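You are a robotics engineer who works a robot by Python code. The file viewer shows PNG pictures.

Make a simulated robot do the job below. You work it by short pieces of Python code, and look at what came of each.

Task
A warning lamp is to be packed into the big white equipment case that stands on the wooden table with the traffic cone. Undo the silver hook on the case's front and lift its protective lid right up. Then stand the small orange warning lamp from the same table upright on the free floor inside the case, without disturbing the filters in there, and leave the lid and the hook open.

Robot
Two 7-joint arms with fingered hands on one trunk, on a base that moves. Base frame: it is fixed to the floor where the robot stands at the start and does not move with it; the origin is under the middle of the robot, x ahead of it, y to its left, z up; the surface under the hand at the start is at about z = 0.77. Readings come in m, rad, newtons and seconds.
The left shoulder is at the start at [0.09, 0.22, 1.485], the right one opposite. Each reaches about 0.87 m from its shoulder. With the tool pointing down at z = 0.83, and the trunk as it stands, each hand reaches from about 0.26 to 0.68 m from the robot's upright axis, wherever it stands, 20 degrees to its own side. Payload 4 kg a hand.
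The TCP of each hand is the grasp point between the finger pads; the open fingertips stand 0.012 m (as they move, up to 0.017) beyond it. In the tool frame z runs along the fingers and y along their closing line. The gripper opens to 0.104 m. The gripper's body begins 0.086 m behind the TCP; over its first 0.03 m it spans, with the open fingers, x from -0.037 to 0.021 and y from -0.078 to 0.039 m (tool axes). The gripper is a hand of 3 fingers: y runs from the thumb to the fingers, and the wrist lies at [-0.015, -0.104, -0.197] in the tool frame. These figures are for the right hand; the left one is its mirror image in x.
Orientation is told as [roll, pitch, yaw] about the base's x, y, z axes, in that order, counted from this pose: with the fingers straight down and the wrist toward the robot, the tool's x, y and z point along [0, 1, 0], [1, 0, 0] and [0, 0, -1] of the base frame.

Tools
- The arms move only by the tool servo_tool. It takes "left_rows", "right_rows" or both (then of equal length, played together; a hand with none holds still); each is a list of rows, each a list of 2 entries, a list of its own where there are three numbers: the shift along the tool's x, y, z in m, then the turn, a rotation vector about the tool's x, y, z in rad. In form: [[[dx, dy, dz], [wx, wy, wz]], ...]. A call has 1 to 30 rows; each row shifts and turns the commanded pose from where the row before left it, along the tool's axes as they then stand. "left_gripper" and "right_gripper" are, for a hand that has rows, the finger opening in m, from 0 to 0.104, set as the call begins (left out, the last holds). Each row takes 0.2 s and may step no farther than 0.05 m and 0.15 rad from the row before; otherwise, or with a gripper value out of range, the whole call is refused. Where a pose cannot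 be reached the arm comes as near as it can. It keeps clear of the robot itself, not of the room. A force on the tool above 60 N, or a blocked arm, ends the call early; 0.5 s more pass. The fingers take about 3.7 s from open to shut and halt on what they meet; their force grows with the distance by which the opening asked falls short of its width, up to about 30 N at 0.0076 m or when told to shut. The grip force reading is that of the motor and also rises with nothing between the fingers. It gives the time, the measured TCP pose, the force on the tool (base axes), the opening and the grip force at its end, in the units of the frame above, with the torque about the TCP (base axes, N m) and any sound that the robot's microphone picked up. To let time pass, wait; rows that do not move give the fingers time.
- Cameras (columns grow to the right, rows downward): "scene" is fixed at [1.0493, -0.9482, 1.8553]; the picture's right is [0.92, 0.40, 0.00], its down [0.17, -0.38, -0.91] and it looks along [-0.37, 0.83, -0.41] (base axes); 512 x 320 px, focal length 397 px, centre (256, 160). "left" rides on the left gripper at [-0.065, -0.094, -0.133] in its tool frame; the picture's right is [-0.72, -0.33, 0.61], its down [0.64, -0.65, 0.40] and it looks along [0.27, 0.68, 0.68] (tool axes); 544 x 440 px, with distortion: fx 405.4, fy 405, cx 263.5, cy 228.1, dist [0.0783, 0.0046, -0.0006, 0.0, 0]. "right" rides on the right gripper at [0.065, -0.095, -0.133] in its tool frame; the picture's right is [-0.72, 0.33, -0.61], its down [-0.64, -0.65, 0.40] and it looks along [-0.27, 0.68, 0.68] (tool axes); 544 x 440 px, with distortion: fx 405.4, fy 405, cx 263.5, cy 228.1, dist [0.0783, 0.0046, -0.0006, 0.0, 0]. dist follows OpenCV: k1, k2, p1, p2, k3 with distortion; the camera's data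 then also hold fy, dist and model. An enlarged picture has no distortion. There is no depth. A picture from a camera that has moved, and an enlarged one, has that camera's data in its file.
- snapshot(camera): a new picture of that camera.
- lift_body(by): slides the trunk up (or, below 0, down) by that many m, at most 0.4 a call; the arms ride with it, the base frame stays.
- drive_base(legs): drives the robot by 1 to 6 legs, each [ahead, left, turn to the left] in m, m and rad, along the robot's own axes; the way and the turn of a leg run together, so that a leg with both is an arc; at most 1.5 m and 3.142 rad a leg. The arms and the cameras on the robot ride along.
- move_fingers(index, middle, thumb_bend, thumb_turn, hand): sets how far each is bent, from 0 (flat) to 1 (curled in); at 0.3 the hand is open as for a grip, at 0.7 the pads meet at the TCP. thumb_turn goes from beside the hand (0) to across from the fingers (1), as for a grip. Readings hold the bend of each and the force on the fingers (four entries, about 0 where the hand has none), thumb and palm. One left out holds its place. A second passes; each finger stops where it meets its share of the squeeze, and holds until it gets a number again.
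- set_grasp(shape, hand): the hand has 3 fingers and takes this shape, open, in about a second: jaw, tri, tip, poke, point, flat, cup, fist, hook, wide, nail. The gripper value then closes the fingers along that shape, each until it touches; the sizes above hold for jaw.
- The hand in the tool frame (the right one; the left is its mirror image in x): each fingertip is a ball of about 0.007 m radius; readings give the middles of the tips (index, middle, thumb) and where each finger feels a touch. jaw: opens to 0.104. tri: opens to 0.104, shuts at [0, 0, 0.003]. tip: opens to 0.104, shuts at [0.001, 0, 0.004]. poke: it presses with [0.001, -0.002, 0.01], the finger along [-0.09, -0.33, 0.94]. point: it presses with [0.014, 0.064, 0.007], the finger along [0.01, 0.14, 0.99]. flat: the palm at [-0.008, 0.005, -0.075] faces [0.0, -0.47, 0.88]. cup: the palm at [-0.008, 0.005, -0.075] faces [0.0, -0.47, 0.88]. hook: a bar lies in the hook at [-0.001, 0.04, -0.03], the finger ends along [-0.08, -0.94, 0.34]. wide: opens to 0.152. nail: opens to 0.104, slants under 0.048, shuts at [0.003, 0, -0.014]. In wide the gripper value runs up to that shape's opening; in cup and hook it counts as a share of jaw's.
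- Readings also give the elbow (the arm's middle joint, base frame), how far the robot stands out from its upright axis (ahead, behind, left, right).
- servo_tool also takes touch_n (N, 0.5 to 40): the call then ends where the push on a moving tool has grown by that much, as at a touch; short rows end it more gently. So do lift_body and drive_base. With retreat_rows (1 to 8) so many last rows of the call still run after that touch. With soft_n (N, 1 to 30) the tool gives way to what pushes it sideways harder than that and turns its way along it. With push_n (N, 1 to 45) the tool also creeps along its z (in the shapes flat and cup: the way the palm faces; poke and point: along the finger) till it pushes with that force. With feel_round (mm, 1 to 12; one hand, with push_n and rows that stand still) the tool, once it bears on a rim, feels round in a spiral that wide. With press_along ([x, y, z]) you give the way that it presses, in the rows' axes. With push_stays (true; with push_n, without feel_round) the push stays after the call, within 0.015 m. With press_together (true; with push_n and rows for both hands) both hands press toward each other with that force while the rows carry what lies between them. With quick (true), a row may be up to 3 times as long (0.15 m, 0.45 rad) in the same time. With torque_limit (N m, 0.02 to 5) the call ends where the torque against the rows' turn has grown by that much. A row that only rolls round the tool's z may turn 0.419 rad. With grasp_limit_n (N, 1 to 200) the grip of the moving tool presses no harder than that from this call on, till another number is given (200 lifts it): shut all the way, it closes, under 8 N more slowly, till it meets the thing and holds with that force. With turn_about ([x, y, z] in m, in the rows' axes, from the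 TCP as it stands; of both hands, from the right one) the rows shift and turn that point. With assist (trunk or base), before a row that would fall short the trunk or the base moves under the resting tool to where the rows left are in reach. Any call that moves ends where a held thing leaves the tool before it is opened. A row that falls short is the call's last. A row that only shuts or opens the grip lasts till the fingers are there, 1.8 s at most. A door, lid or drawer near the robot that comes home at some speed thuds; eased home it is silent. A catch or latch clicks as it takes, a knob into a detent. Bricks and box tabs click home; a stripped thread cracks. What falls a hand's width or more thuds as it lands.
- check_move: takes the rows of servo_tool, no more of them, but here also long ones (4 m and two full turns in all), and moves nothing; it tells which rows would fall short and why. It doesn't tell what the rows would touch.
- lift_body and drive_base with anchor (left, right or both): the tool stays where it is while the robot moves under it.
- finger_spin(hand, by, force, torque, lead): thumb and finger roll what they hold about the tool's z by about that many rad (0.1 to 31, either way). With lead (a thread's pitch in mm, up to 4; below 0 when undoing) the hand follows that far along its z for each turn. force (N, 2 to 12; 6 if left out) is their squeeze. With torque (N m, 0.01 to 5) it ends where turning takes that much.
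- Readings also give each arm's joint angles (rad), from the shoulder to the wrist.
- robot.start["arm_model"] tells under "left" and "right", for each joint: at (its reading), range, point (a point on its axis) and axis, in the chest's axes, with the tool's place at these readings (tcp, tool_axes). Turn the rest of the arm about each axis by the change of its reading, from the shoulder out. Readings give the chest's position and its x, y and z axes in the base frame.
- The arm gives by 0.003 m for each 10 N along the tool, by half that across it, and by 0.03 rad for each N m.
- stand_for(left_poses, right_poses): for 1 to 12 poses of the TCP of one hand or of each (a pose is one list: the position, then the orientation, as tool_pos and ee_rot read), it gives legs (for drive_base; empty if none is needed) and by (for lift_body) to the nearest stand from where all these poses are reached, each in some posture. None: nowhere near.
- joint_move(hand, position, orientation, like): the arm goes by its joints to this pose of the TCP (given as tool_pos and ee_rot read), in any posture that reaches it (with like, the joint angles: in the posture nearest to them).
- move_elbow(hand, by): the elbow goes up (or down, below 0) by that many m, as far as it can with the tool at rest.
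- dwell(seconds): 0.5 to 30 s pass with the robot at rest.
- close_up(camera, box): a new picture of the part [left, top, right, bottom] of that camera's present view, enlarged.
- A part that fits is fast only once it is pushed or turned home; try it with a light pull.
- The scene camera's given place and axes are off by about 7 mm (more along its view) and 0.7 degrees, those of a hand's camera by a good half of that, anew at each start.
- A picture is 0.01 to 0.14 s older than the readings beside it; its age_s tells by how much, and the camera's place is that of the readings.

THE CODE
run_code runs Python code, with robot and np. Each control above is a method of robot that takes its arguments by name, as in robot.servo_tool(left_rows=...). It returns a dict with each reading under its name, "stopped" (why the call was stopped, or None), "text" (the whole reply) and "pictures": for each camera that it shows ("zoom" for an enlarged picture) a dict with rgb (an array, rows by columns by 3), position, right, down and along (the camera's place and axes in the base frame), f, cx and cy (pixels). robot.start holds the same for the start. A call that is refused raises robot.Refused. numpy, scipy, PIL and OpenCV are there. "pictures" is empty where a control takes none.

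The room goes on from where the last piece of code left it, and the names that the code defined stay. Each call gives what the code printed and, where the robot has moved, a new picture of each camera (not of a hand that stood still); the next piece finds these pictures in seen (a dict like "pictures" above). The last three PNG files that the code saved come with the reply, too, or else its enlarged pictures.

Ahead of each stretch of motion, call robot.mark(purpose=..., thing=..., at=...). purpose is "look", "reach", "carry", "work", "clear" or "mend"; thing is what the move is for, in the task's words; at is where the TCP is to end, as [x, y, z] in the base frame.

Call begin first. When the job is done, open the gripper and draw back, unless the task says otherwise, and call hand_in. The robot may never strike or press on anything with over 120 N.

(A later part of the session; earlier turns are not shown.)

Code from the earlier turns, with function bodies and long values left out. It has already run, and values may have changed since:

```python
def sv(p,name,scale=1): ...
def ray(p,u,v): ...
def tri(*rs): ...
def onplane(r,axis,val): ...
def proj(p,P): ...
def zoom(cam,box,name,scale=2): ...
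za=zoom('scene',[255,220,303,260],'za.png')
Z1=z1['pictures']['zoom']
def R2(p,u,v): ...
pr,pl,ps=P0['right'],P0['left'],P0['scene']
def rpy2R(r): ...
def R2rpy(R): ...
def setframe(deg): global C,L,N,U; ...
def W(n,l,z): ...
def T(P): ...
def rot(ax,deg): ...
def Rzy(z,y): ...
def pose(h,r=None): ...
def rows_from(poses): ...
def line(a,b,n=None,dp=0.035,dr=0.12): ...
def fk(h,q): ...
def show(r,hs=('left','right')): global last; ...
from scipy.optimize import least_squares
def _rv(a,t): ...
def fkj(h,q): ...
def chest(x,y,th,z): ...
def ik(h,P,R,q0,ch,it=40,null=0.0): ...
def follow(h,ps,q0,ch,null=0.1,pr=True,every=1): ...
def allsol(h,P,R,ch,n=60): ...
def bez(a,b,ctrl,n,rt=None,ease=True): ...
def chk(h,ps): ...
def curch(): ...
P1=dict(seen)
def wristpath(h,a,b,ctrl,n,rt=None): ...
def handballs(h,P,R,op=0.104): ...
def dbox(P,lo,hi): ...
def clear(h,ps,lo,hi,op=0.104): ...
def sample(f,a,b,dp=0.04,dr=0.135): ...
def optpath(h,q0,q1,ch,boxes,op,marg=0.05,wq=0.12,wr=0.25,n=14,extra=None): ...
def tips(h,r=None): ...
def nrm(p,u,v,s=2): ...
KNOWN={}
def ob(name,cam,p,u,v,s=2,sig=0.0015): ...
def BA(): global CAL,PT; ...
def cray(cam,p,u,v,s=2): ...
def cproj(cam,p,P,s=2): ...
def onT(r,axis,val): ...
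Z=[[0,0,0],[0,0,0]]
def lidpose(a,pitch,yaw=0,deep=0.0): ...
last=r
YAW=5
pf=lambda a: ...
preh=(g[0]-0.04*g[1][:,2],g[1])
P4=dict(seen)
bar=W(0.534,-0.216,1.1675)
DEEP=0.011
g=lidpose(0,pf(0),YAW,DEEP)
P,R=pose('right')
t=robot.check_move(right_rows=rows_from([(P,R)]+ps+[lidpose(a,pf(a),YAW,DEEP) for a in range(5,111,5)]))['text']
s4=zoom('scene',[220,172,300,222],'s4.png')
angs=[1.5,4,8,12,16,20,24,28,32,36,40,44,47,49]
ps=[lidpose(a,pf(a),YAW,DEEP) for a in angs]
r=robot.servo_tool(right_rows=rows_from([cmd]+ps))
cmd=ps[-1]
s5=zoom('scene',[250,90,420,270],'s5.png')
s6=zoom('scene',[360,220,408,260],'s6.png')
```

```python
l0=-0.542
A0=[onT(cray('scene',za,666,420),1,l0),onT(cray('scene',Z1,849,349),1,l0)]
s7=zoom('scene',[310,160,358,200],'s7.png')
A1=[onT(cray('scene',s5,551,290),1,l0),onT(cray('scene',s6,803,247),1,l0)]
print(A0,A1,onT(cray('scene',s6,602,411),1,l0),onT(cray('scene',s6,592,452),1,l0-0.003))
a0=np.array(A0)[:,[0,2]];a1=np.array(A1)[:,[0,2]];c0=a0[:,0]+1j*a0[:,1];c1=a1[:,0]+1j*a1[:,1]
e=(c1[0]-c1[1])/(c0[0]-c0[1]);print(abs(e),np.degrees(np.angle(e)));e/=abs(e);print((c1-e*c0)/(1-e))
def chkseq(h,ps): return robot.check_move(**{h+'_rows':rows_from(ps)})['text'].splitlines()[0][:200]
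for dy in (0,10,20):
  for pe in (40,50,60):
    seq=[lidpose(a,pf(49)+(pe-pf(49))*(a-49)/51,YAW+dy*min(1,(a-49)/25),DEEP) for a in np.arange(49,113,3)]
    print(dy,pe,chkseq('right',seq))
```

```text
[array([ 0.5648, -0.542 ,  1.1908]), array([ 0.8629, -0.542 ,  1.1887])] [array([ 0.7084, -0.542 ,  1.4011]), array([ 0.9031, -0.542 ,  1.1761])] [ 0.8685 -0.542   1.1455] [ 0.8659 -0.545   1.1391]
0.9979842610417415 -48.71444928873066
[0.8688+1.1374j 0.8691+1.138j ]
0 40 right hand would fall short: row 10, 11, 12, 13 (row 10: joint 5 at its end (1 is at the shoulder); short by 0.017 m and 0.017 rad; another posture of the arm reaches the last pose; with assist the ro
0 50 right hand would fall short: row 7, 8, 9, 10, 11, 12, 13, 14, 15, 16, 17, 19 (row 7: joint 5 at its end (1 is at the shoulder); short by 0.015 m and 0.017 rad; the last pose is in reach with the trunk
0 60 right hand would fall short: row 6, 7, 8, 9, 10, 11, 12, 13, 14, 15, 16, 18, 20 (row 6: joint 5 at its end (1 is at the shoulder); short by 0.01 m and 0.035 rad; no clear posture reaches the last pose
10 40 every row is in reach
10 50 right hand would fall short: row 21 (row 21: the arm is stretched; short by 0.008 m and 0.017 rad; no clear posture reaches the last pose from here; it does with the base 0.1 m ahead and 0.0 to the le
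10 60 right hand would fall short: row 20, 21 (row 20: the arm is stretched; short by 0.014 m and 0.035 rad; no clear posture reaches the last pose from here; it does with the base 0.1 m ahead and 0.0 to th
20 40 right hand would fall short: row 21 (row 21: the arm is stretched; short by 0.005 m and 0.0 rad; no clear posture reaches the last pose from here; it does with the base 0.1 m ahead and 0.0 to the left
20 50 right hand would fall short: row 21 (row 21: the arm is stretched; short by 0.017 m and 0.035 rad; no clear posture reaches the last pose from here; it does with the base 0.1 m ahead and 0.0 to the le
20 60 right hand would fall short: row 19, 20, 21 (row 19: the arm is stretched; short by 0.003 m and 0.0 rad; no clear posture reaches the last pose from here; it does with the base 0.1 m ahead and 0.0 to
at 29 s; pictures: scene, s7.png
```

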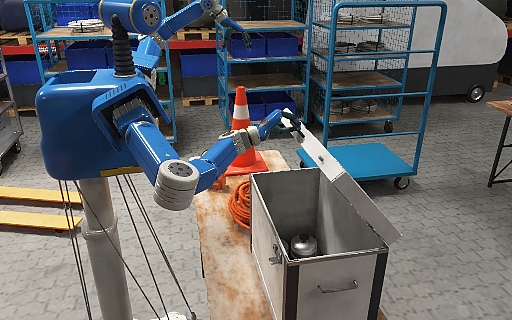

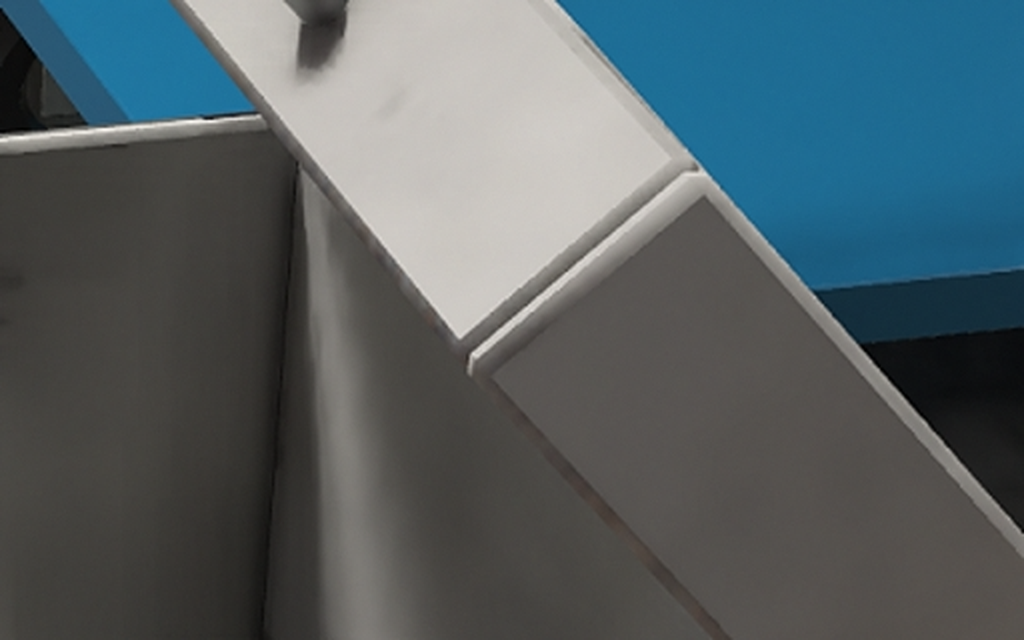

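```python
hinge=W(0.869,-0.216,1.138);bar=W(0.5355,-0.216,1.1675)
def lp(a):
    s=min(1,(a-49)/25);return lidpose(a,pf(49)+(44-pf(49))*(a-49)/51,YAW+10*s,DEEP+0.003*s)
ps=[lp(a) for a in (51,54.5,59,63.5,68,72.5,77,81,84.5,87)]
ps2=[lp(a) for a in np.arange(89,113.1,2)]
t=chkseq('right',[cmd]+ps+ps2);print(t)
if 'every row' in chkseq('right',[cmd]+ps+ps2[:-2]):
    robot.mark(purpose='work',thing='protective lid',at=lp(103)[0].tolist())
    r=robot.servo_tool(right_rows=rows_from([cmd]+ps));show(r,('right',));cmd=ps[-1];print('cmd',T(cmd[0]))
    if r['stopped'] is None and np.linalg.norm(r['right_contact_force'])<14:
        r=robot.servo_tool(right_rows=rows_from([cmd]+ps2),touch_n=7);show(r,('right',))
s5=zoom('scene',[300,80,480,270],'s5.png')
```

```text
right hand would fall short: row 23 (row 23: the arm is stretched; short by 0.011 m and 0.017 rad; no clear posture reaches the last pose from here; it does with the base 0.1 m ahead and 0.0 to the le
t 31.1 stopped None base [0.0697, 0.0551, 0.637] chest [0.0739, 0.0587, 1.4676]
right T [ 0.8927 -0.2136  1.4619] rot [0.262, -0.906, 0.614] F(nlz) [ 0.9425  0.8011 -3.2   ] M [ 0.0092 -0.0558 -0.01  ] open 0.0001 grip 3.1 ff [0.0, 0.0, 0.0, 0.0, 3.0, 0.0] 
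   q [1.695, 1.213, -1.787, 1.56, 2.869, 0.487, -0.75] elbow T [ 0.403  -0.4323  1.5783] tips [[0.0079, 0.0042, 0.0029], [-0.011, -0.0001, 0.002], [0.0001, -0.0029, 0.002]]
  > right_touch: [-, -, [0.0005, -0.0061, -0.0222]]
  > right joints allow a turn about the tool's z of: [0.0, -0.349]
cmd [ 0.8917 -0.2124  1.4643]
t 35.9 stopped stopped in row 10 (right hand): the force on the tool changed by as much as was asked; the commanded pose now lies on the row's line, as far along as the tool got base [0.0697, 0.055, 0.637] chest [0.074, 0.0551, 1.467]
right T [ 0.9875 -0.2147  1.4422] rot [0.271, -0.772, 0.613] F(nlz) [-5.7897 -0.5284 -6.8   ] M [-0.0037 -0.1941  0.02  ] open 0.0001 grip 26.7 ff [0.0, 0.1, 0.0, 0.1, 7.9, 0.1] 
   q [1.707, 0.866, -1.909, 0.925, 2.766, 0.124, -0.442] elbow T [ 0.4677 -0.3428  1.5608] tips [[0.0075, 0.0054, 0.0037], [-0.0083, 0.0007, 0.0017], [0.0017, 0.0018, -0.0012]]
  > right_touch: [-, -, [0.0015, -0.0031, -0.0203]]
  > right joints allow a turn about the tool's z of: [0.0, 0.0]
  > stopped in row 10 (right hand): the force on the tool changed by as much as was asked; the commanded pose now lies on the row's line, as far along as the tool got
at 36 s; pictures: scene, right, s5.png
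```

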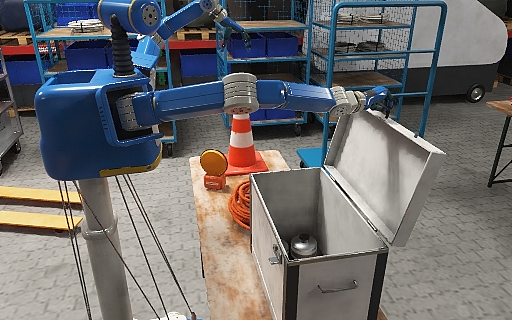

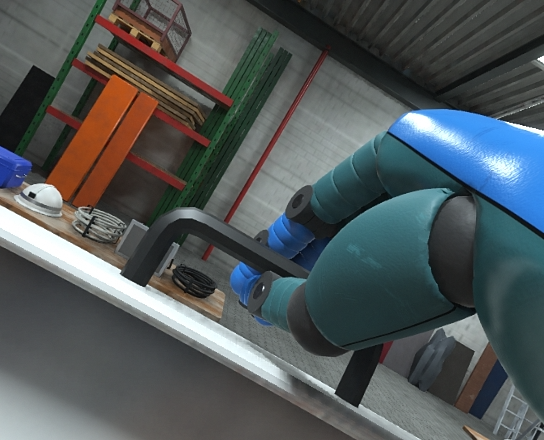

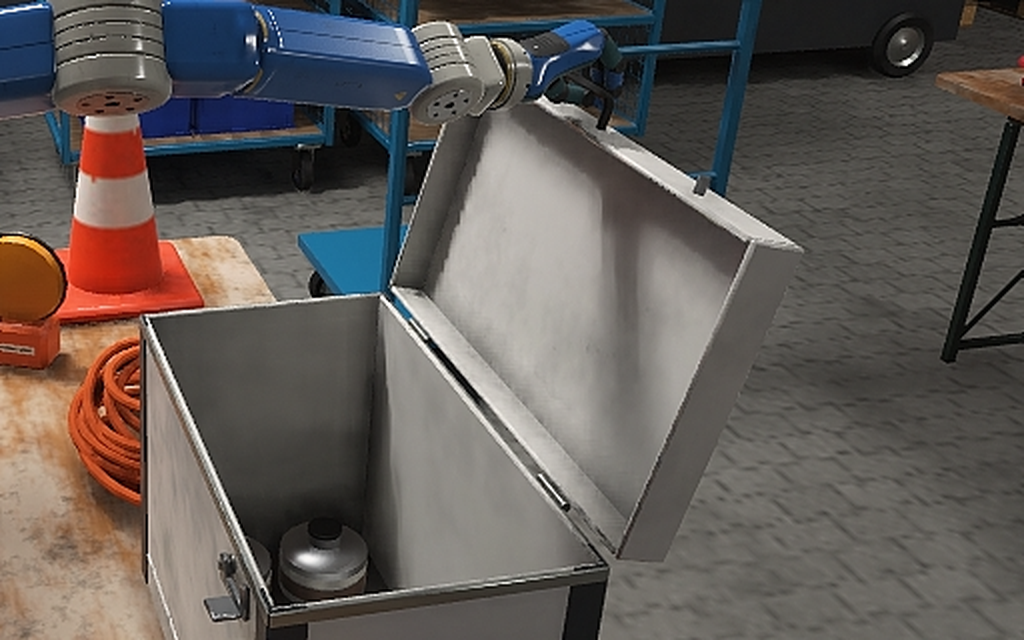

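```python
def lidangle(p,u,v):
    a=onT(cray('scene',p,u,v),1,-0.542);h=0.869+1.138j
    return -np.degrees(np.angle((a[0]+1j*a[2]-h)/(c0[0]-h)))
print('lid',lidangle(s5,803,251))
P,R=pose('right');zt=R[:,2]
back=[(P-d*zt+min(d,0.012)/0.012*0.002*R[:,1],R) for d in (0.002,0.004,0.0065,0.009,0.012,0.017,0.027,0.045)]
for yaw in (0,20,40,60):
  for tilt in (20,28):
    Rv=rot(U,yaw)@rot(L,90+tilt)@Rzy(N,U)
    cam=W(0.64,-0.36,1.52);Pv=cam-Rv@np.array([0.065,-0.095,-0.133])
    ps=back+bez(back[-1],(Pv,Rv),[P-0.2*zt],18)
    rows=rows_from([(P,R)]+ps)
    fake=dict(P4['right']);fake['position']=cam
    for k,v in dict(right=[-0.72,0.33,-0.61],down=[-0.64,-0.65,0.40],along=[-0.27,0.68,0.68]).items(): fake[k]=Rv@np.array(v)
    print(yaw,tilt,T(Pv),chkseq('right',[(P,R)]+ps),max(np.linalg.norm(x[0]) for x in rows),max(np.linalg.norm(x[1]) for x in rows))
    print('    ',[np.round(proj(fake,W(n,l,0.77))).tolist() for n,l in ((0.57,-0.53),(0.86,-0.53),(0.86,-0.1),(0.57,-0.1))])
```

```text
lid 103.17964821836726
0 20 [ 0.6838 -0.425   1.3625] every row is in reach 0.026819518043235648 0.07805467787508114
     [[103.0, 399.0], [208.0, 259.0], [1.0, 93.0], [-188.0, 229.0]]
0 28 [ 0.6614 -0.425   1.358 ] every row is in reach 0.027992738016139808 0.08727772815933012
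     [[146.0, 342.0], [244.0, 217.0], [49.0, 44.0], [-106.0, 173.0]]
20 20 [ 0.7034 -0.4061  1.3625] every row is in reach 0.02527180916811504 0.08013721633508782
     [[59.0, 421.0], [212.0, 309.0], [85.0, 106.0], [-122.0, 174.0]]
20 28 [ 0.6824 -0.4137  1.358 ] every row is in reach 0.026628182884893995 0.08939228901874756
     [[107.0, 358.0], [247.0, 265.0], [127.0, 59.0], [-56.0, 123.0]]
40 20 [ 0.7153 -0.3817  1.3625] every row is in reach 0.02393974218771625 0.08802010365560944
     [[7.0, 431.0], [199.0, 361.0], [151.0, 137.0], [-46.0, 144.0]]
40 28 [ 0.6982 -0.396   1.358 ] every row is in reach 0.02531461939130507 0.09657888057386481
     [[64.0, 362.0], [233.0, 314.0], [191.0, 91.0], [8.0, 95.0]]
60 20 [ 0.7182 -0.3546  1.3625] every row is in reach 0.02303785019197109 0.10032635899361478
     [[-46.0, 423.0], [167.0, 413.0], [199.0, 179.0], [28.0, 137.0]]
60 28 [ 0.707  -0.3739  1.358 ] every row is in reach 0.024241365688396226 0.10780524701227484
     [[20.0, 352.0], [203.0, 359.0], [238.0, 136.0], [74.0, 89.0]]
at 36 s; pictures: scene
```

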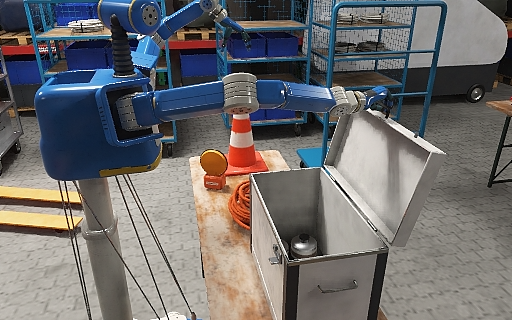

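```python
Rv=rot(U,40)@rot(L,90+25)@Rzy(N,U)
Pv=W(0.63,-0.36,1.54)-Rv@np.array([0.065,-0.095,-0.133])
ps=back+bez(back[-1],(Pv,Rv),[P-0.2*zt],13)
rows=rows_from([(P,R)]+ps);t=chkseq('right',[(P,R)]+ps);print(t,max(np.linalg.norm(x[1]) for x in rows))
if 'every row' in t:
    robot.mark(purpose='clear',thing='protective lid',at=Pv.tolist())
    r=robot.servo_tool(right_rows=rows,right_gripper=0.023);show(r)
    s5=zoom('scene',[300,80,480,270],'s5.png')
    i5=zoom('right',[0,70,330,400],'i5.png')
```

```text
every row is in reach 0.12940927324437257
t 41.3 stopped None base [0.0697, 0.0551, 0.637] chest [0.0745, 0.0553, 1.4686]
left T [0.5784 0.3968 1.5564] rot [-0.002, 0.002, 0.636] F(nlz) [-0.4066  0.2911  0.3   ] M [0.0256 0.0186 0.    ] open 0.1034 grip 0.2 ff [0.1, 0.1, 0.1, 0.0, 0.0, 0.0] 
   q [1.449, 1.808, -0.817, 1.819, 1.751, -1.48, 0.468] elbow T [0.2139 0.5213 1.5962] tips [[-0.0055, 0.0577, 0.0033], [0.0109, 0.059, 0.0037], [0.0009, -0.0599, 0.002]]
right T [ 0.694  -0.3896  1.3858] rot [0.001, 0.445, 1.317] F(nlz) [-0.1395 -0.0231 -0.8   ] M [ 0.0442 -0.007   0.    ] open 0.0222 grip 0.1 ff [0.1, 0.0, 0.0, 0.1, 0.1, 0.0] 
   q [1.981, 1.285, -2.082, 1.223, 2.243, -1.276, -0.562] elbow T [ 0.3727 -0.4322  1.6321] tips [[0.0052, 0.0183, 0.0041], [-0.0107, 0.0184, 0.0041], [-0.0001, -0.0197, 0.0026]]
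  > right joints allow a turn about the tool's z of: [2.793, -0.873]
at 41 s; pictures: scene, right, s5.png, i5.png
```

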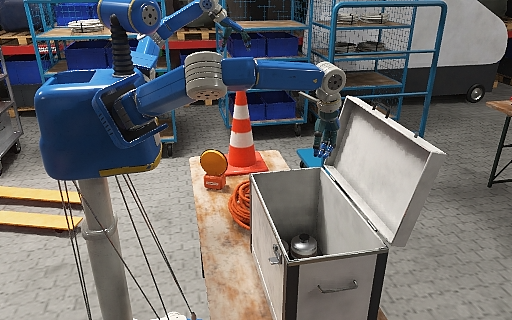

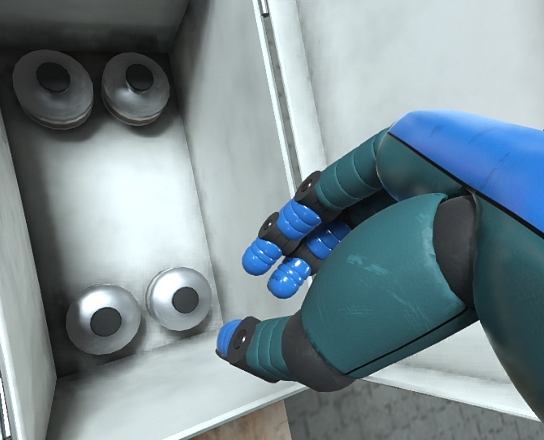

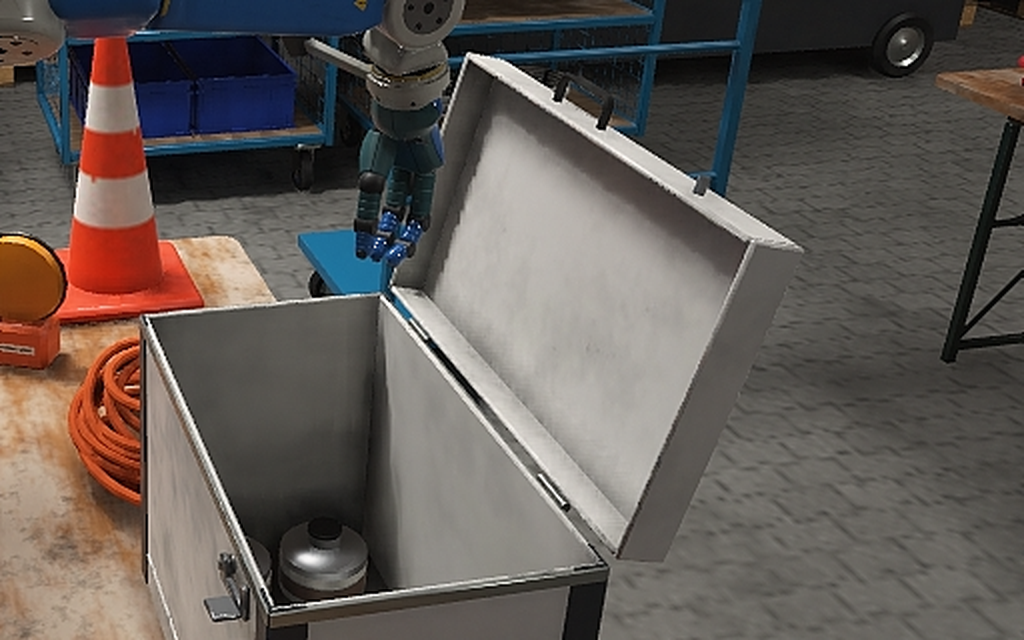

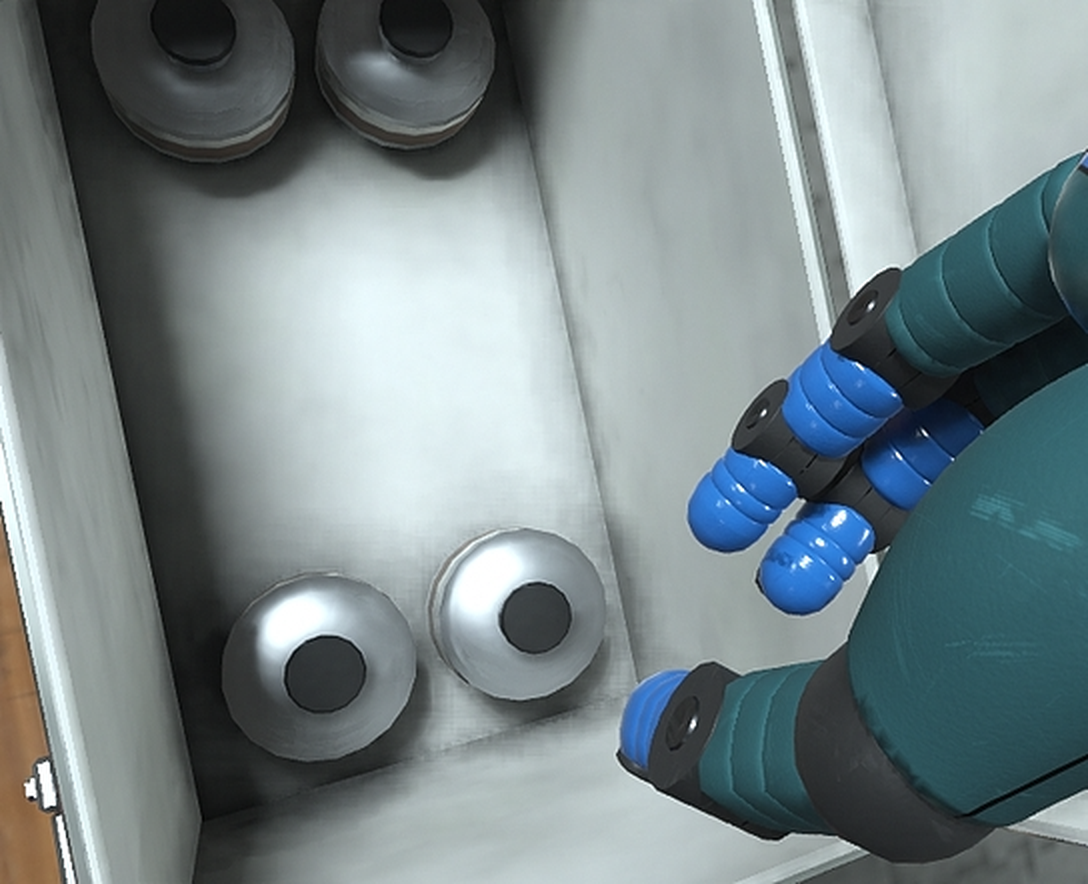

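```python
P5=dict(seen);r5=last;p5=P5['right']
cap=tri(cray('scene',s5,324,526),cray('right',p5,140,76,s=1));print('cap',T(cap[0]),cap[1])
for uv in [(53,77),(140,76),(106,322),(186,300)]: print('filter',onT(cray('right',p5,*uv,s=1),2,cap[0][2]))
for zf in (0.765,0.775,0.785):
    print(zf,[onT(cray('right',i5,*uv),2,zf) for uv in [(202,820),(636,680),(540,190),(65,190)]],onT(cray('right',p5,168,53,s=1),2,zf))
for uv in [(215,162),(410,150),(310,574),(510,529),(222,665),(417,665)]: print('edge',onT(cray('right',i5,*uv),2,0.80))
print('table z by case corner',onT(cray('scene',Z1,380,414),1,0.0),onT(cray('right',pr,243,632),1,-0.543))
lz=zoom('scene',[178,146,252,194],'lz.png')
print(lz['f'])
```

```text
cap [ 0.7758 -0.0833  0.8706] [0.0019, 0.0019]
filter [ 0.6532 -0.0852  0.8706]
filter [ 0.7776 -0.0837  0.8706]
filter [ 0.6546 -0.4572  0.8706]
filter [ 0.778  -0.4563  0.8706]
0.765 [array([ 0.5727, -0.5405,  0.765 ]), array([ 0.8632, -0.534 ,  0.765 ]), array([ 0.864 , -0.1693,  0.765 ]), array([ 0.5675, -0.1425,  0.765 ])] [0.863  0.0032 0.765 ]
0.775 [array([ 0.5735, -0.5382,  0.775 ]), array([ 0.8602, -0.5318,  0.775 ]), array([ 0.861 , -0.1718,  0.775 ]), array([ 0.5683, -0.1453,  0.775 ])] [ 0.86   -0.0015  0.775 ]
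0.785 [array([ 0.5742, -0.5359,  0.785 ]), array([ 0.8572, -0.5295,  0.785 ]), array([ 0.858 , -0.1742,  0.785 ]), array([ 0.5691, -0.148 ,  0.785 ])] [ 0.857  -0.0062  0.785 ]
edge [ 0.6528 -0.1421  0.8   ]
edge [ 0.7711 -0.1434  0.8   ]
edge [ 0.6597 -0.404   0.8   ]
edge [ 0.7871 -0.4039  0.8   ]
edge [ 0.6018 -0.4459  0.8   ]
edge [ 0.7115 -0.4763  0.8   ]
table z by case corner [0.5632 0.     0.755 ] [ 0.5639 -0.543   0.7723]
2648.8
at 41 s; pictures: lz.png
```

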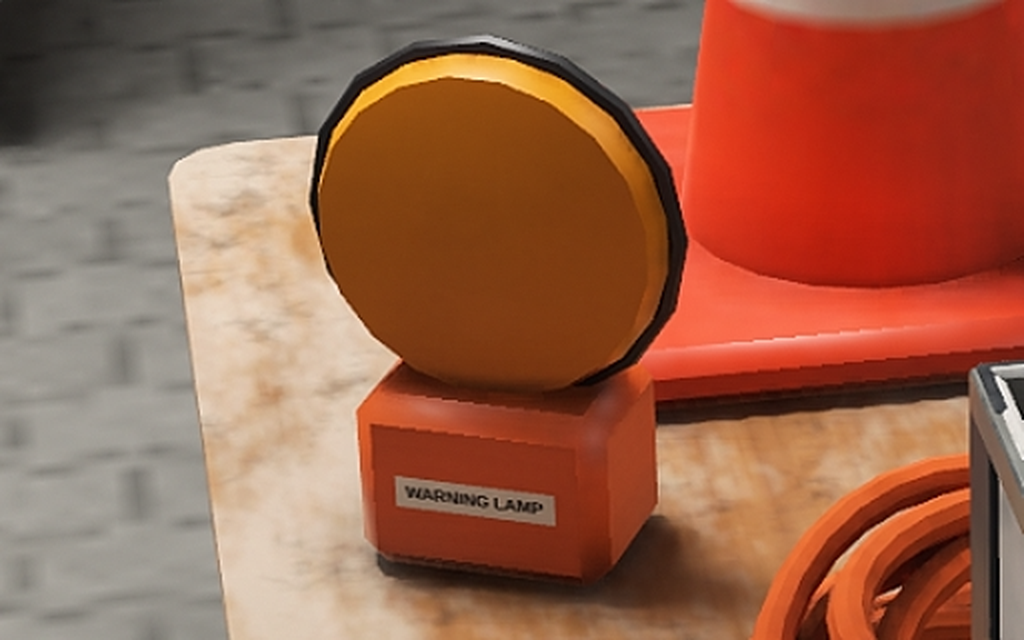

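```python
zt_=0.768
a=onplane(cray('scene',lz,378,548),2,zt_+0.015);b=onplane(cray('scene',lz,582,577),2,zt_+0.015)
c=onplane(cray('scene',lz,612,568),2,zt_+0.015);d=onplane(cray('scene',lz,657,510),2,zt_+0.015)
print(a,b,c,d,np.degrees(np.arctan2(*(b-a)[[1,0]])),np.degrees(np.arctan2(*(d-c)[[1,0]])),onplane(cray('scene',lz,378,572),2,zt_))
ex=(b-a)/np.linalg.norm(b-a);ey=np.cross(U,ex)
ctr=(a+b)/2+ey*(((c+d)/2-b)@ey);print('centre',ctr,T(ctr))
def onvp(r,P,nv): o,dd=r;return o+dd*((P-o)@nv)/(dd@nv)
for nm,uv,off in [('top',(480,40),0),('left',(311,195),0),('right',(686,240),0),('fc',(483,234),-0.02),('ft',(470,76),-0.02),('fb',(490,390),-0.02),('basetop',(372,424),-0.035)]:
    q=onvp(cray('scene',lz,*uv),ctr+off*ey,ey);print(nm,(q-ctr)@ex,q[2])
print('cone front',T(onplane(cray('scene',lz,870,287),2,zt_+0.025)),'foot',T(onplane(cray('scene',lz,660,415),2,zt_)))
print('left cam red corner',[onplane(cray('left',P1['left'],346,399,s=1),2,z) for z in (0.77,0.8,0.835)])
lzl=zoom('left',[290,360,390,440],'lzl.png')
```

```text
[-0.0021  0.7203  0.783 ] [0.0881 0.7327 0.783 ] [0.0959 0.7444 0.783 ] [0.0893 0.7969 0.783 ] 7.785046897046306 97.13784802304475 [-0.0061  0.7255  0.768 ]
centre [0.038  0.7632 0.783 ] [0.4752 0.5984 0.783 ]
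top -0.0032651390482897956 1.0040570716460469
left -0.08252223176334667 0.9247173961457271
right 0.08265112963689283 0.9254814187897042
fc 0.0020831156433615966 0.9268688807323305
ft 3.725278054990752e-05 0.9969538958020085
fb 0.0015566890704802848 0.8554158610010325
basetop -0.045625922433333396 0.8403810081314014
cone front [0.6588 0.7703 0.793 ] foot [0.5532 0.7119 0.768 ]
left cam red corner [array([0.2493, 1.0527, 0.77  ]), array([0.2478, 1.0365, 0.8   ]), array([0.2462, 1.0176, 0.835 ])]
at 41 s; pictures: lzl.png
```

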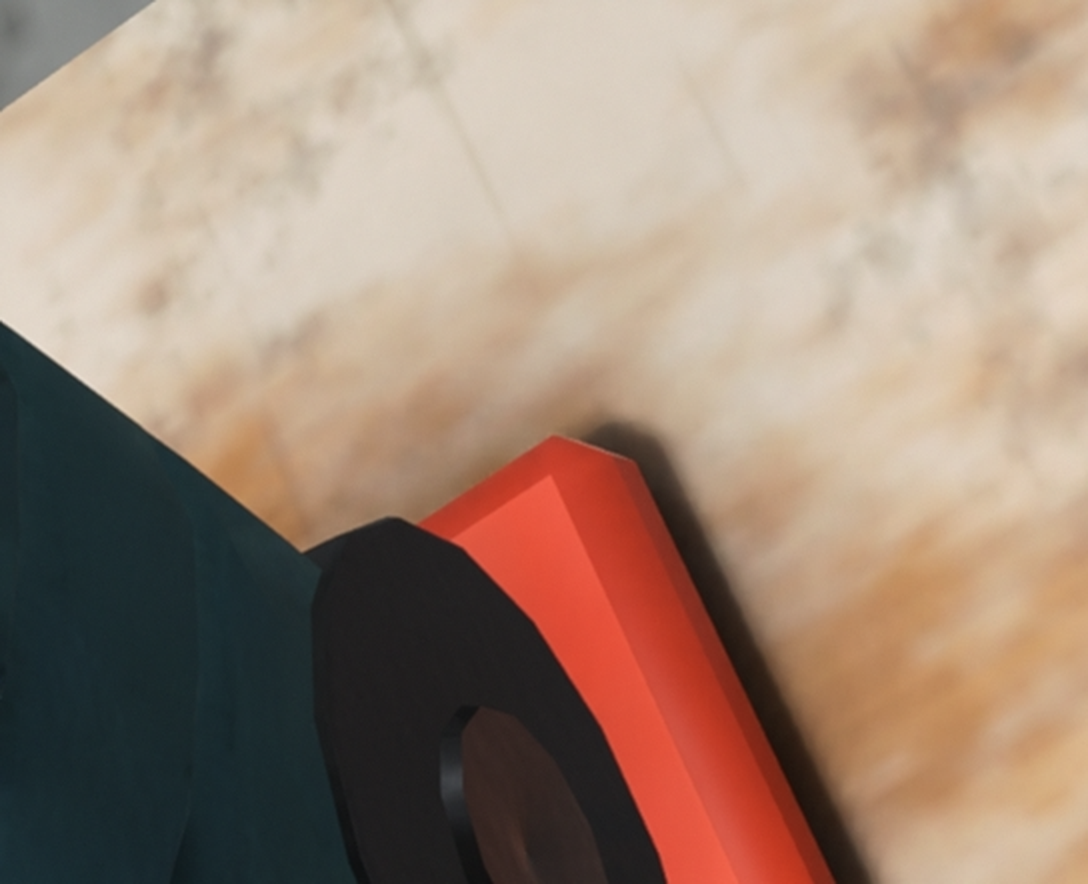

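```python
RL=rpy2R([0,0,np.radians(97.5)])
lamp=np.array([0.038,0.763,0.97])
prel=(lamp+np.array([0,0,0.095]),RL)
a=pose('left')
ps=bez(a,prel,[prel[0]+np.array([0,0,0.25])+0.03*N],17)
rows=rows_from([a]+ps);t=chkseq('left',[a]+ps+[(lamp,RL)]);print(t,max(np.linalg.norm(x[0]) for x in rows))
o=follow('left',ps+[(lamp,RL)],last['left_joint angles'],curch(),every=3)
if 'every row' in t:
    robot.mark(purpose='reach',thing='orange warning lamp',at=lamp.tolist())
    r=robot.servo_tool(left_rows=rows,left_gripper=0.085);show(r,('left',))
    lz2=zoom('scene',[165,120,275,194],'lz2.png')
    sv(r['pictures']['left'],'l6.png',2)
```

```text
every row is in reach 0.03977014406256417
0 [ 1.4   1.86 -0.84  1.85  1.75 -1.42  0.47] err 0.000 elb [0.2  0.52 1.6 ] wr [0.47 0.42 1.74]
3 [ 1.27  2.06 -0.97  1.97  1.72 -1.18  0.55] err 0.000 elb [0.14 0.52 1.6 ] wr [0.45 0.45 1.67]
6 [ 1.13  2.18 -1.17  2.06  1.54 -0.92  0.77] err 0.000 elb [0.11 0.51 1.61] wr [0.43 0.49 1.58]
9 [ 0.97  2.14 -1.36  2.08  1.17 -0.73  1.2 ] err 0.000 elb [0.13 0.51 1.61] wr [0.42 0.51 1.47]
12 [ 0.83  1.97 -1.5   2.    0.78 -0.71  1.71] err 0.000 elb [0.17 0.53 1.57] wr [0.41 0.52 1.37]
15 [ 0.69  1.78 -1.52  1.89  0.59 -0.78  2.04] err 0.000 elb [0.2  0.54 1.53] wr [0.41 0.52 1.28]
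17 [ 0.54  1.49 -1.51  1.61  0.4  -0.75  2.24] err 0.000 elb [0.24 0.54 1.44] wr [0.41 0.51 1.17]
t 45.9 stopped None base [0.0697, 0.0551, 0.637] chest [0.0735, 0.0569, 1.4664]
left T [0.4742 0.5963 1.0673] rot [0.0, 0.001, 1.7] F(nlz) [ 0.9415 -0.0591  0.7   ] M [-0.0256 -0.0186  0.02  ] open 0.0828 grip 0.2 ff [0.1, 0.1, 0.0, 0.0, 0.1, 0.0] 
   q [0.691, 1.747, -1.541, 1.883, 0.557, -0.812, 2.117] elbow T [0.2075 0.5423 1.5159] tips [[-0.0053, 0.0489, 0.004], [0.0111, 0.0486, 0.0046], [0.0001, -0.0491, 0.0023]]
  > left joints allow a turn about the tool's z of: [0.873, -2.094]
Traceback (most recent call last):
  File "code31", line 13, in <module>
    sv(r['pictures']['left'],'l6.png',2)
       ~~~~~~~~~~~~~^^^^^^^^
KeyError: 'left'
at 46 s; pictures: scene, left, lz2.png
```

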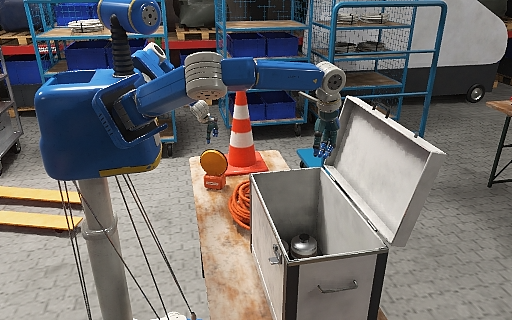

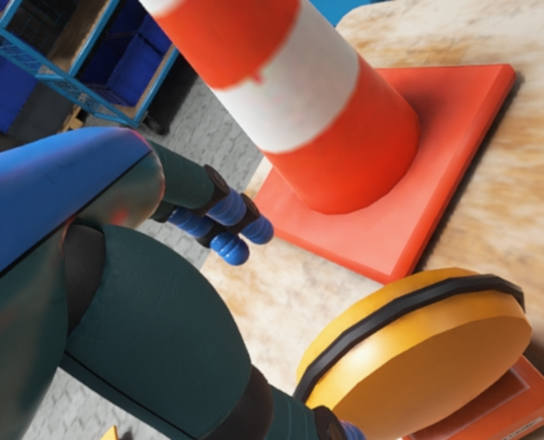

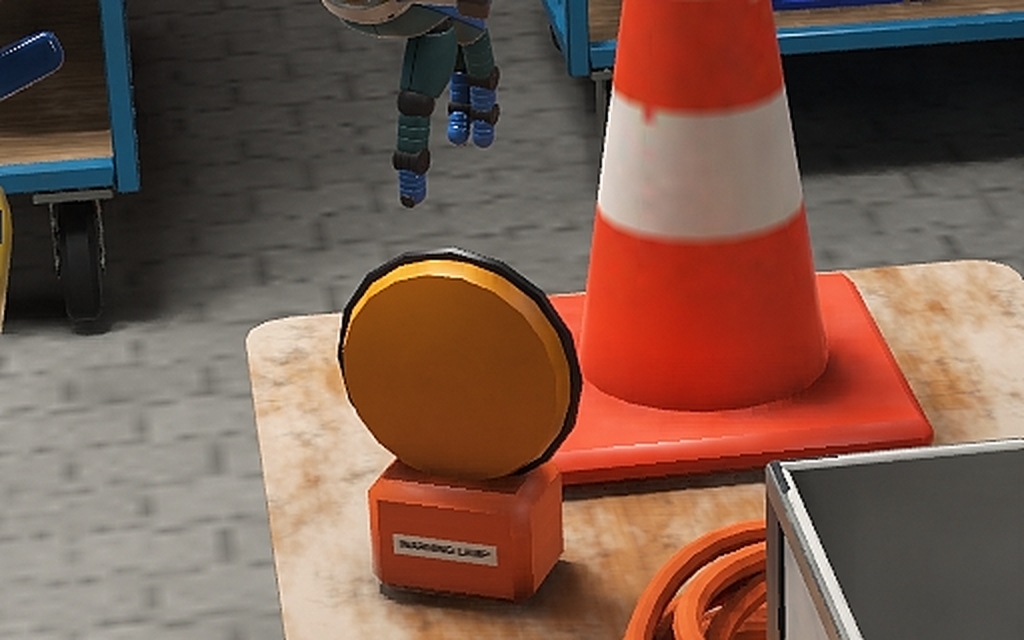

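```python
P6=dict(seen);p6=P6['left'];r6=last
for i,t in enumerate(tips('left',r6)): KNOWN['lu%d'%i]=t
for i,uv in enumerate([(483,135),(458,133),(412,193)]): ob('lu%d'%i,'scene',lz2,*uv,sig=0.0008)
ob('lu0','left',p6,259,229,s=1,sig=0.005);ob('lu1','left',p6,235,251,s=1,sig=0.005)
ob('cone','scene',lz2,846,273);ob('cone','left',p6,366,68,s=1,sig=0.05)
ob('cone2','scene',lz2,930,428);ob('cone2','left',p6,512,69,s=1,sig=0.006);ob('cone2','left',lzl,595,448,sig=0.003)
BA()
l6=zoom('left',[280,226,544,440],'l6.png')
from PIL import ImageDraw
def circ(c,yaw,rad,off,n=48):
    ex=np.array([np.cos(yaw),np.sin(yaw),0]);ey=np.cross(U,ex)
    return [c+off*ey+rad*(np.cos(t)*ex+np.sin(t)*U) for t in np.linspace(0,2*np.pi,n+1)]
def dpoly(p,poly):
    A=poly[:-1];B=poly[1:];t=np.clip(((p-A)*(B-A)).sum(1)/((B-A)**2).sum(1),0,1);return np.linalg.norm(A+t[:,None]*(B-A)-p,axis=1).min()
fs=[(470,76),(520,82),(613,163),(646,270),(625,352),(490,390),(400,355),(328,270),(321,190),(360,108)]
fl_=[(335,407),(363,377),(400,351),(440,333),(480,321),(514,316),(531,327),(524,354),(495,383),(440,417)]
def res(x):
    cs=circ(x[:3],x[3],x[4],0)
    A=np.array([cproj('scene',lz,q) for q in cs]);B=np.array([cproj('left',p6,q,s=1) for q in cs])
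    return [dpoly(np.array(p),A)/2.5 for p in fs]+[dpoly(np.array(p),B)/1.5 for p in fl_]
so=least_squares(res,[0.041,0.742,0.925,np.radians(7.5),0.072],x_scale=[.01,.01,.01,.1,.01]);x=so.x;print(x,np.degrees(x[3]),np.round(so.fun,1))
ey=np.array([-np.sin(x[3]),np.cos(x[3]),0])
rs=[(330,357),(380,316),(440,290),(490,282)]
so2=least_squares(lambda y:[dpoly(np.array(p),np.array([cproj('left',p6,q,s=1) for q in circ(x[:3],x[3],x[4]*0.0815/0.0715,y[0])])) for p in rs],[0.022]);print(so2.x,so2.fun,x[:3]+ey*so2.x[0])
```

```text
{'scene': array([-0.0014,  0.0007,  0.0017, -0.0104, -0.0006,  0.0001]), 'right': array([-0.0026,  0.0021,  0.0033, -0.0112,  0.0046, -0.0023]), 'left': array([-0.0017, -0.0005,  0.0044,  0.0022, -0.0098, -0.0019])}
[('lt1', 'left', [-0.3, -1.7]), ('tip', 'right', [1.5, 0.0])]
bolt [ 0.5493 -0.4345  1.1085]
cone [0.7837 0.8592 0.8484]
cone2 [0.8089 0.7067 0.792 ]
fl [ 0.861  -0.0004  1.1903]
fr [ 0.8588 -0.5396  1.1922]
hc [ 0.5361 -0.2575  1.1679]
hl [ 0.5631 -0.1716  1.1667]
hr [ 0.5644 -0.2597  1.1673]
nl [ 0.5684 -0.0022  1.1916]
nr [ 0.5713 -0.5366  1.1896]
pin [ 0.5486 -0.4338  1.1633]
tabB [ 0.5277 -0.447   1.1444]
tabI [ 0.5509 -0.4488  1.1773]
tabT [ 0.5272 -0.447   1.1768]
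tip [ 0.5548 -0.4205  1.1778]
[0.0393 0.7511 0.9204 0.1475 0.0721] 8.45263845672631 [0.2 1.9 1.  1.  2.9 1.3 0.4 1.3 0.5 0.4 1.5 0.1 0.7 0.4 1.  0.3 0.7 0.
 0.  1.1]
[0.0157] [1.7037 1.8773 0.5807 1.1754] [0.037  0.7667 0.9204]
at 46 s; pictures: l6.png
```

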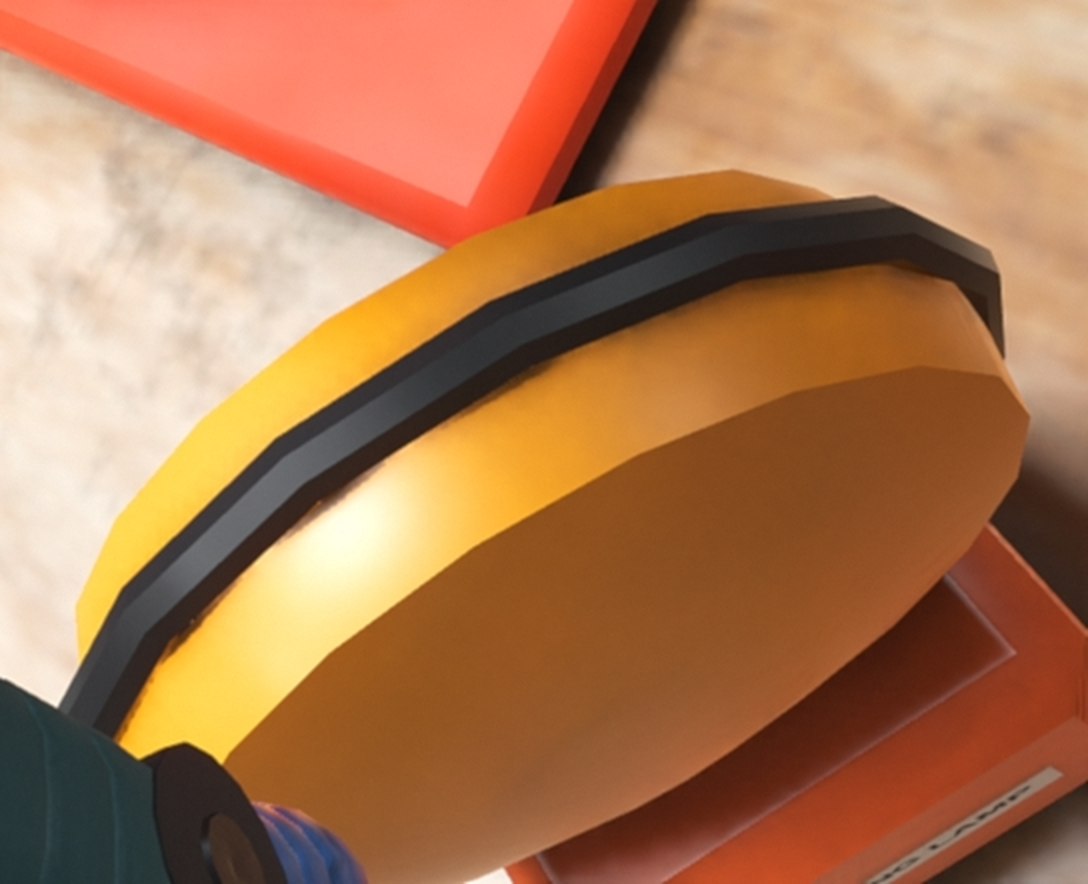

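```python
bk=[(735,171),(610,185),(465,236),(325,322),(205,422),(115,520)]
so3=least_squares(lambda y:[dpoly(np.array(p),np.array([cproj('left',l6,q) for q in circ(x[:3],x[3],x[4]+0.0005,y[0])])) for p in bk],[0.044]);print(so3.x,so3.fun)
th_=float(so3.x[0]);assert 0.03<th_<0.06
RL=rpy2R([0,0,np.radians(98)])
lamp=x[:3]+ey*th_/2-0.001*RL[:,0];lamp[2]=0.968;print(lamp)
a=pose('left');ps=bez(a,(lamp,RL),[lamp+np.array([0,0,0.07])],7)
robot.mark(purpose='reach',thing='orange warning lamp',at=lamp.tolist())
r=robot.servo_tool(left_rows=rows_from([a]+ps),left_gripper=th_+0.028);show(r,('left',))
if r['stopped'] is None and np.linalg.norm(r['left_contact_force'])<3:
    r=robot.servo_tool(left_rows=[Z],left_gripper=0.0);show(r,('left',))
lz3=zoom('scene',[165,120,275,194],'lz3.png')
```

```text
[0.0357] [0.4028 2.9999 5.2326 1.4593 5.4969 1.2301]
[0.0376 0.7689 0.968 ]
t 47.6 stopped None base [0.0697, 0.0551, 0.637] chest [0.0729, 0.0567, 1.4662]
left T [0.4775 0.6033 0.9658] rot [0.0, 0.003, 1.715] F(nlz) [ 0.2319 -0.535   0.1   ] M [-0.007  -0.0442  0.    ] open 0.0628 grip 0.0 ff [0.0, 0.0, 0.0, 0.0, 0.0, 0.0] 
   q [0.621, 1.482, -1.618, 1.599, 0.41, -0.738, 2.285] elbow T [0.249  0.5347 1.4398] tips [[-0.0061, 0.0385, 0.0045], [0.0108, 0.0384, 0.003], [0.0002, -0.04, 0.0037]]
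  > left joints allow a turn about the tool's z of: [0.873, -2.269]
t 49.5 stopped None base [0.0697, 0.0551, 0.637] chest [0.0728, 0.0567, 1.4662]
left T [0.4774 0.6052 0.9659] rot [0.001, 0.002, 1.717] F(nlz) [1.349 0.51  0.2  ] M [ 0.0244 -0.0175  0.01  ] open 0.0351 grip 30.5 ff [18.2, 10.1, 0.0, 0.0, 28.0, 0.1] 
   q [0.623, 1.484, -1.618, 1.599, 0.414, -0.738, 2.283] elbow T [0.2481 0.534  1.4414] tips [[-0.0057, 0.0257, 0.0038], [0.0108, 0.0271, 0.0033], [0.0003, -0.0265, 0.0026]]
  > left_mean force: [0.07, 0.51, 0.28]
  > left_touch: [[-0.0055, 0.0235, 0.0049], [0.0111, 0.0231, 0.0051], [0.0005, -0.0206, 0.0025]]
  > right_mean force: [-0.04, -0.01, 0.14]
  > left joints allow a turn about the tool's z of: [0.873, -2.269]
at 50 s; pictures: scene, left, lz3.png
```

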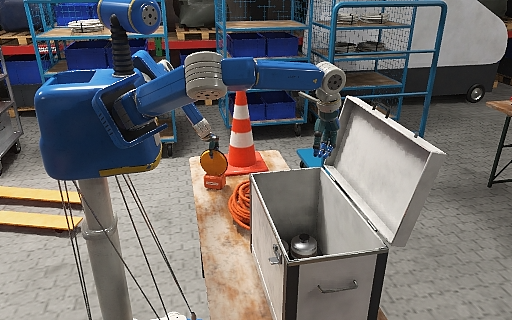

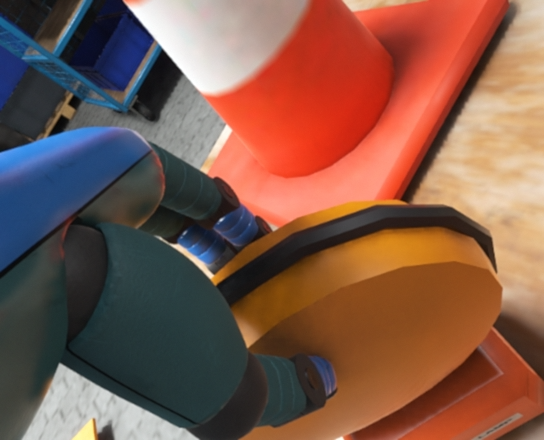

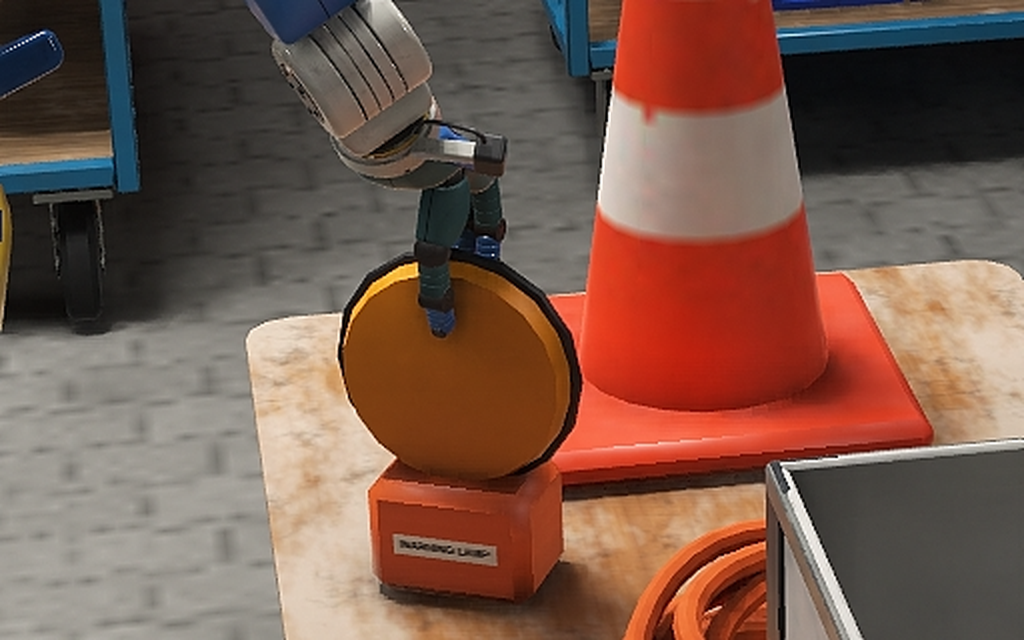

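```python
P7=dict(seen)
B=np.r_[last['robot x, y, heading'][:2],0]
TURN=-60
def unturn(p): M=rot(U,-TURN);return (B+M@(p[0]-B),M@p[1])
RP=rpy2R([0,0,np.radians(35.6-75)])
place=W(0.722,-0.272,0.975)
over=(W(0.693,-0.258,1.405),RP)
a=pose('left');up=unturn(over);print(T(up[0]))
ps=[(a[0]+np.array([0,0,d]),a[1]) for d in (0.005,0.014,0.028)]
ps+=bez(ps[-1],up,[a[0]+np.array([0,0,0.2])],18)
down=[unturn(p) for p in bez(over,(place,RP),[place+np.array([0,0,0.36])],8)]
t=chkseq('left',[a]+ps+down);print(t)
o=follow('left',ps+down,last['left_joint angles'],curch(),pr=False)
M=rot(U,TURN)
for q,e,pts in o[20::2]: print(np.round(q,2),round(e,4),T(B+M@(pts[3]-B)),T(B+M@(pts[5]-B)))
rows=rows_from([a]+ps);print(max(np.linalg.norm(x_[0]) for x_ in rows),max(np.linalg.norm(x_[1]) for x_ in rows))
if 'every row' in t:
    robot.mark(purpose='carry',thing='orange warning lamp',at=place.tolist())
    r=robot.servo_tool(left_rows=rows);show(r,('left',))
```

```text
[0.618  0.3964 1.405 ]
every row is in reach
[ 1.05  1.81 -0.86  1.88  1.8  -1.01  0.14] 0.0 [0.6077 0.1578 1.5677] [ 0.6806 -0.1532  1.6023]
[ 0.92  1.75 -0.95  1.87  1.69 -0.81  0.14] 0.0 [0.6174 0.1482 1.5451] [ 0.6977 -0.1615  1.5147]
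[ 0.77  1.6  -1.06  1.79  1.48 -0.59  0.19] 0.0 [0.6312 0.128  1.4959] [ 0.706  -0.1655  1.3886]
[ 0.65  1.38 -1.15  1.6   1.3  -0.41  0.21] 0.0 [0.6348 0.0996 1.4255] [ 0.7091 -0.167   1.2622]
[ 0.59  1.19 -1.2   1.36  1.31 -0.28  0.1 ] 0.0 [0.6244 0.0729 1.3681] [ 0.7096 -0.1672  1.1723]
0.03353652631679255 0.0921733948307777
t 54.8 stopped None base [0.0697, 0.0551, 0.637] chest [0.0743, 0.058, 1.4673]
left T [0.6137 0.3947 1.4079] rot [-0.001, -0.006, 0.356] F(nlz) [-0.0462  0.279  -8.3   ] M [ 0.0198  0.0104 -0.01  ] open 0.0326 grip 29.4 ff [17.0, 9.4, 0.0, 0.1, 26.8, 0.1] 
   q [1.258, 1.857, -1.086, 1.923, 1.819, -0.972, 0.145] elbow T [0.2023 0.5261 1.5773] tips [[-0.0069, 0.0256, 0.0041], [0.0108, 0.0271, 0.0033], [0.0003, -0.0265, 0.0026]]
  > left_touch: [[-0.0068, 0.0221, 0.005], [0.01, 0.0237, 0.0053], [0.0004, -0.0209, 0.0028]]
  > left joints allow a turn about the tool's z of: [2.793, -3.142]
at 55 s; pictures: scene, left
```

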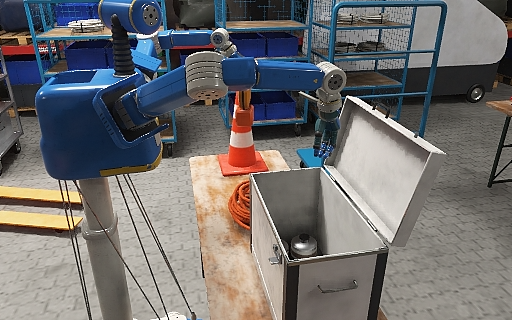

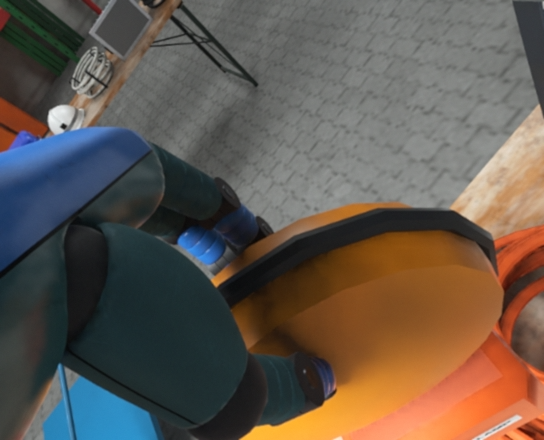

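```python
robot.mark(purpose='carry',thing='orange warning lamp',at=place.tolist())
r=robot.drive_base(legs=[[0,0,float(np.radians(TURN))]]);show(r)
s8=zoom('scene',[200,30,460,270],'s8.png')
```

```text
t 57.7 stopped None base [0.068, 0.0529, -0.407] chest [0.0756, 0.0502, 1.4661]
left T [ 0.691  -0.2546  1.4072] rot [-0.001, -0.005, -0.686] F(nlz) [-0.3262 -0.6274 -8.7   ] M [-0.0325  0.0233  0.01  ] open 0.0333 grip 29.8 ff [18.0, 9.4, 0.1, 0.0, 27.3, 0.0] 
   q [1.258, 1.857, -1.086, 1.923, 1.819, -0.97, 0.145] elbow T [0.6017 0.1672 1.5793] tips [[-0.0048, 0.026, 0.0042], [0.0099, 0.0273, 0.0041], [0.0003, -0.0265, 0.0026]]
right T [ 0.0555 -0.7195  1.3838] rot [0.003, 0.445, 0.275] F(nlz) [0.4306 0.4296 0.3   ] M [-0.0639 -0.0034  0.03  ] open 0.0222 grip 0.1 ff [0.0, 0.0, 0.1, 0.1, 0.0, 0.1] 
   q [1.981, 1.288, -2.082, 1.225, 2.243, -1.276, -0.562] elbow T [-0.1431 -0.4611  1.6353] tips [[0.0052, 0.0183, 0.0041], [-0.0107, 0.0184, 0.0041], [-0.0001, -0.0197, 0.0026]]
  > left_touch: [[-0.0039, 0.0218, 0.0057], [0.011, 0.0225, 0.0047], [0.0002, -0.0215, 0.0032]]
at 58 s; pictures: scene, right, left, s8.png
```

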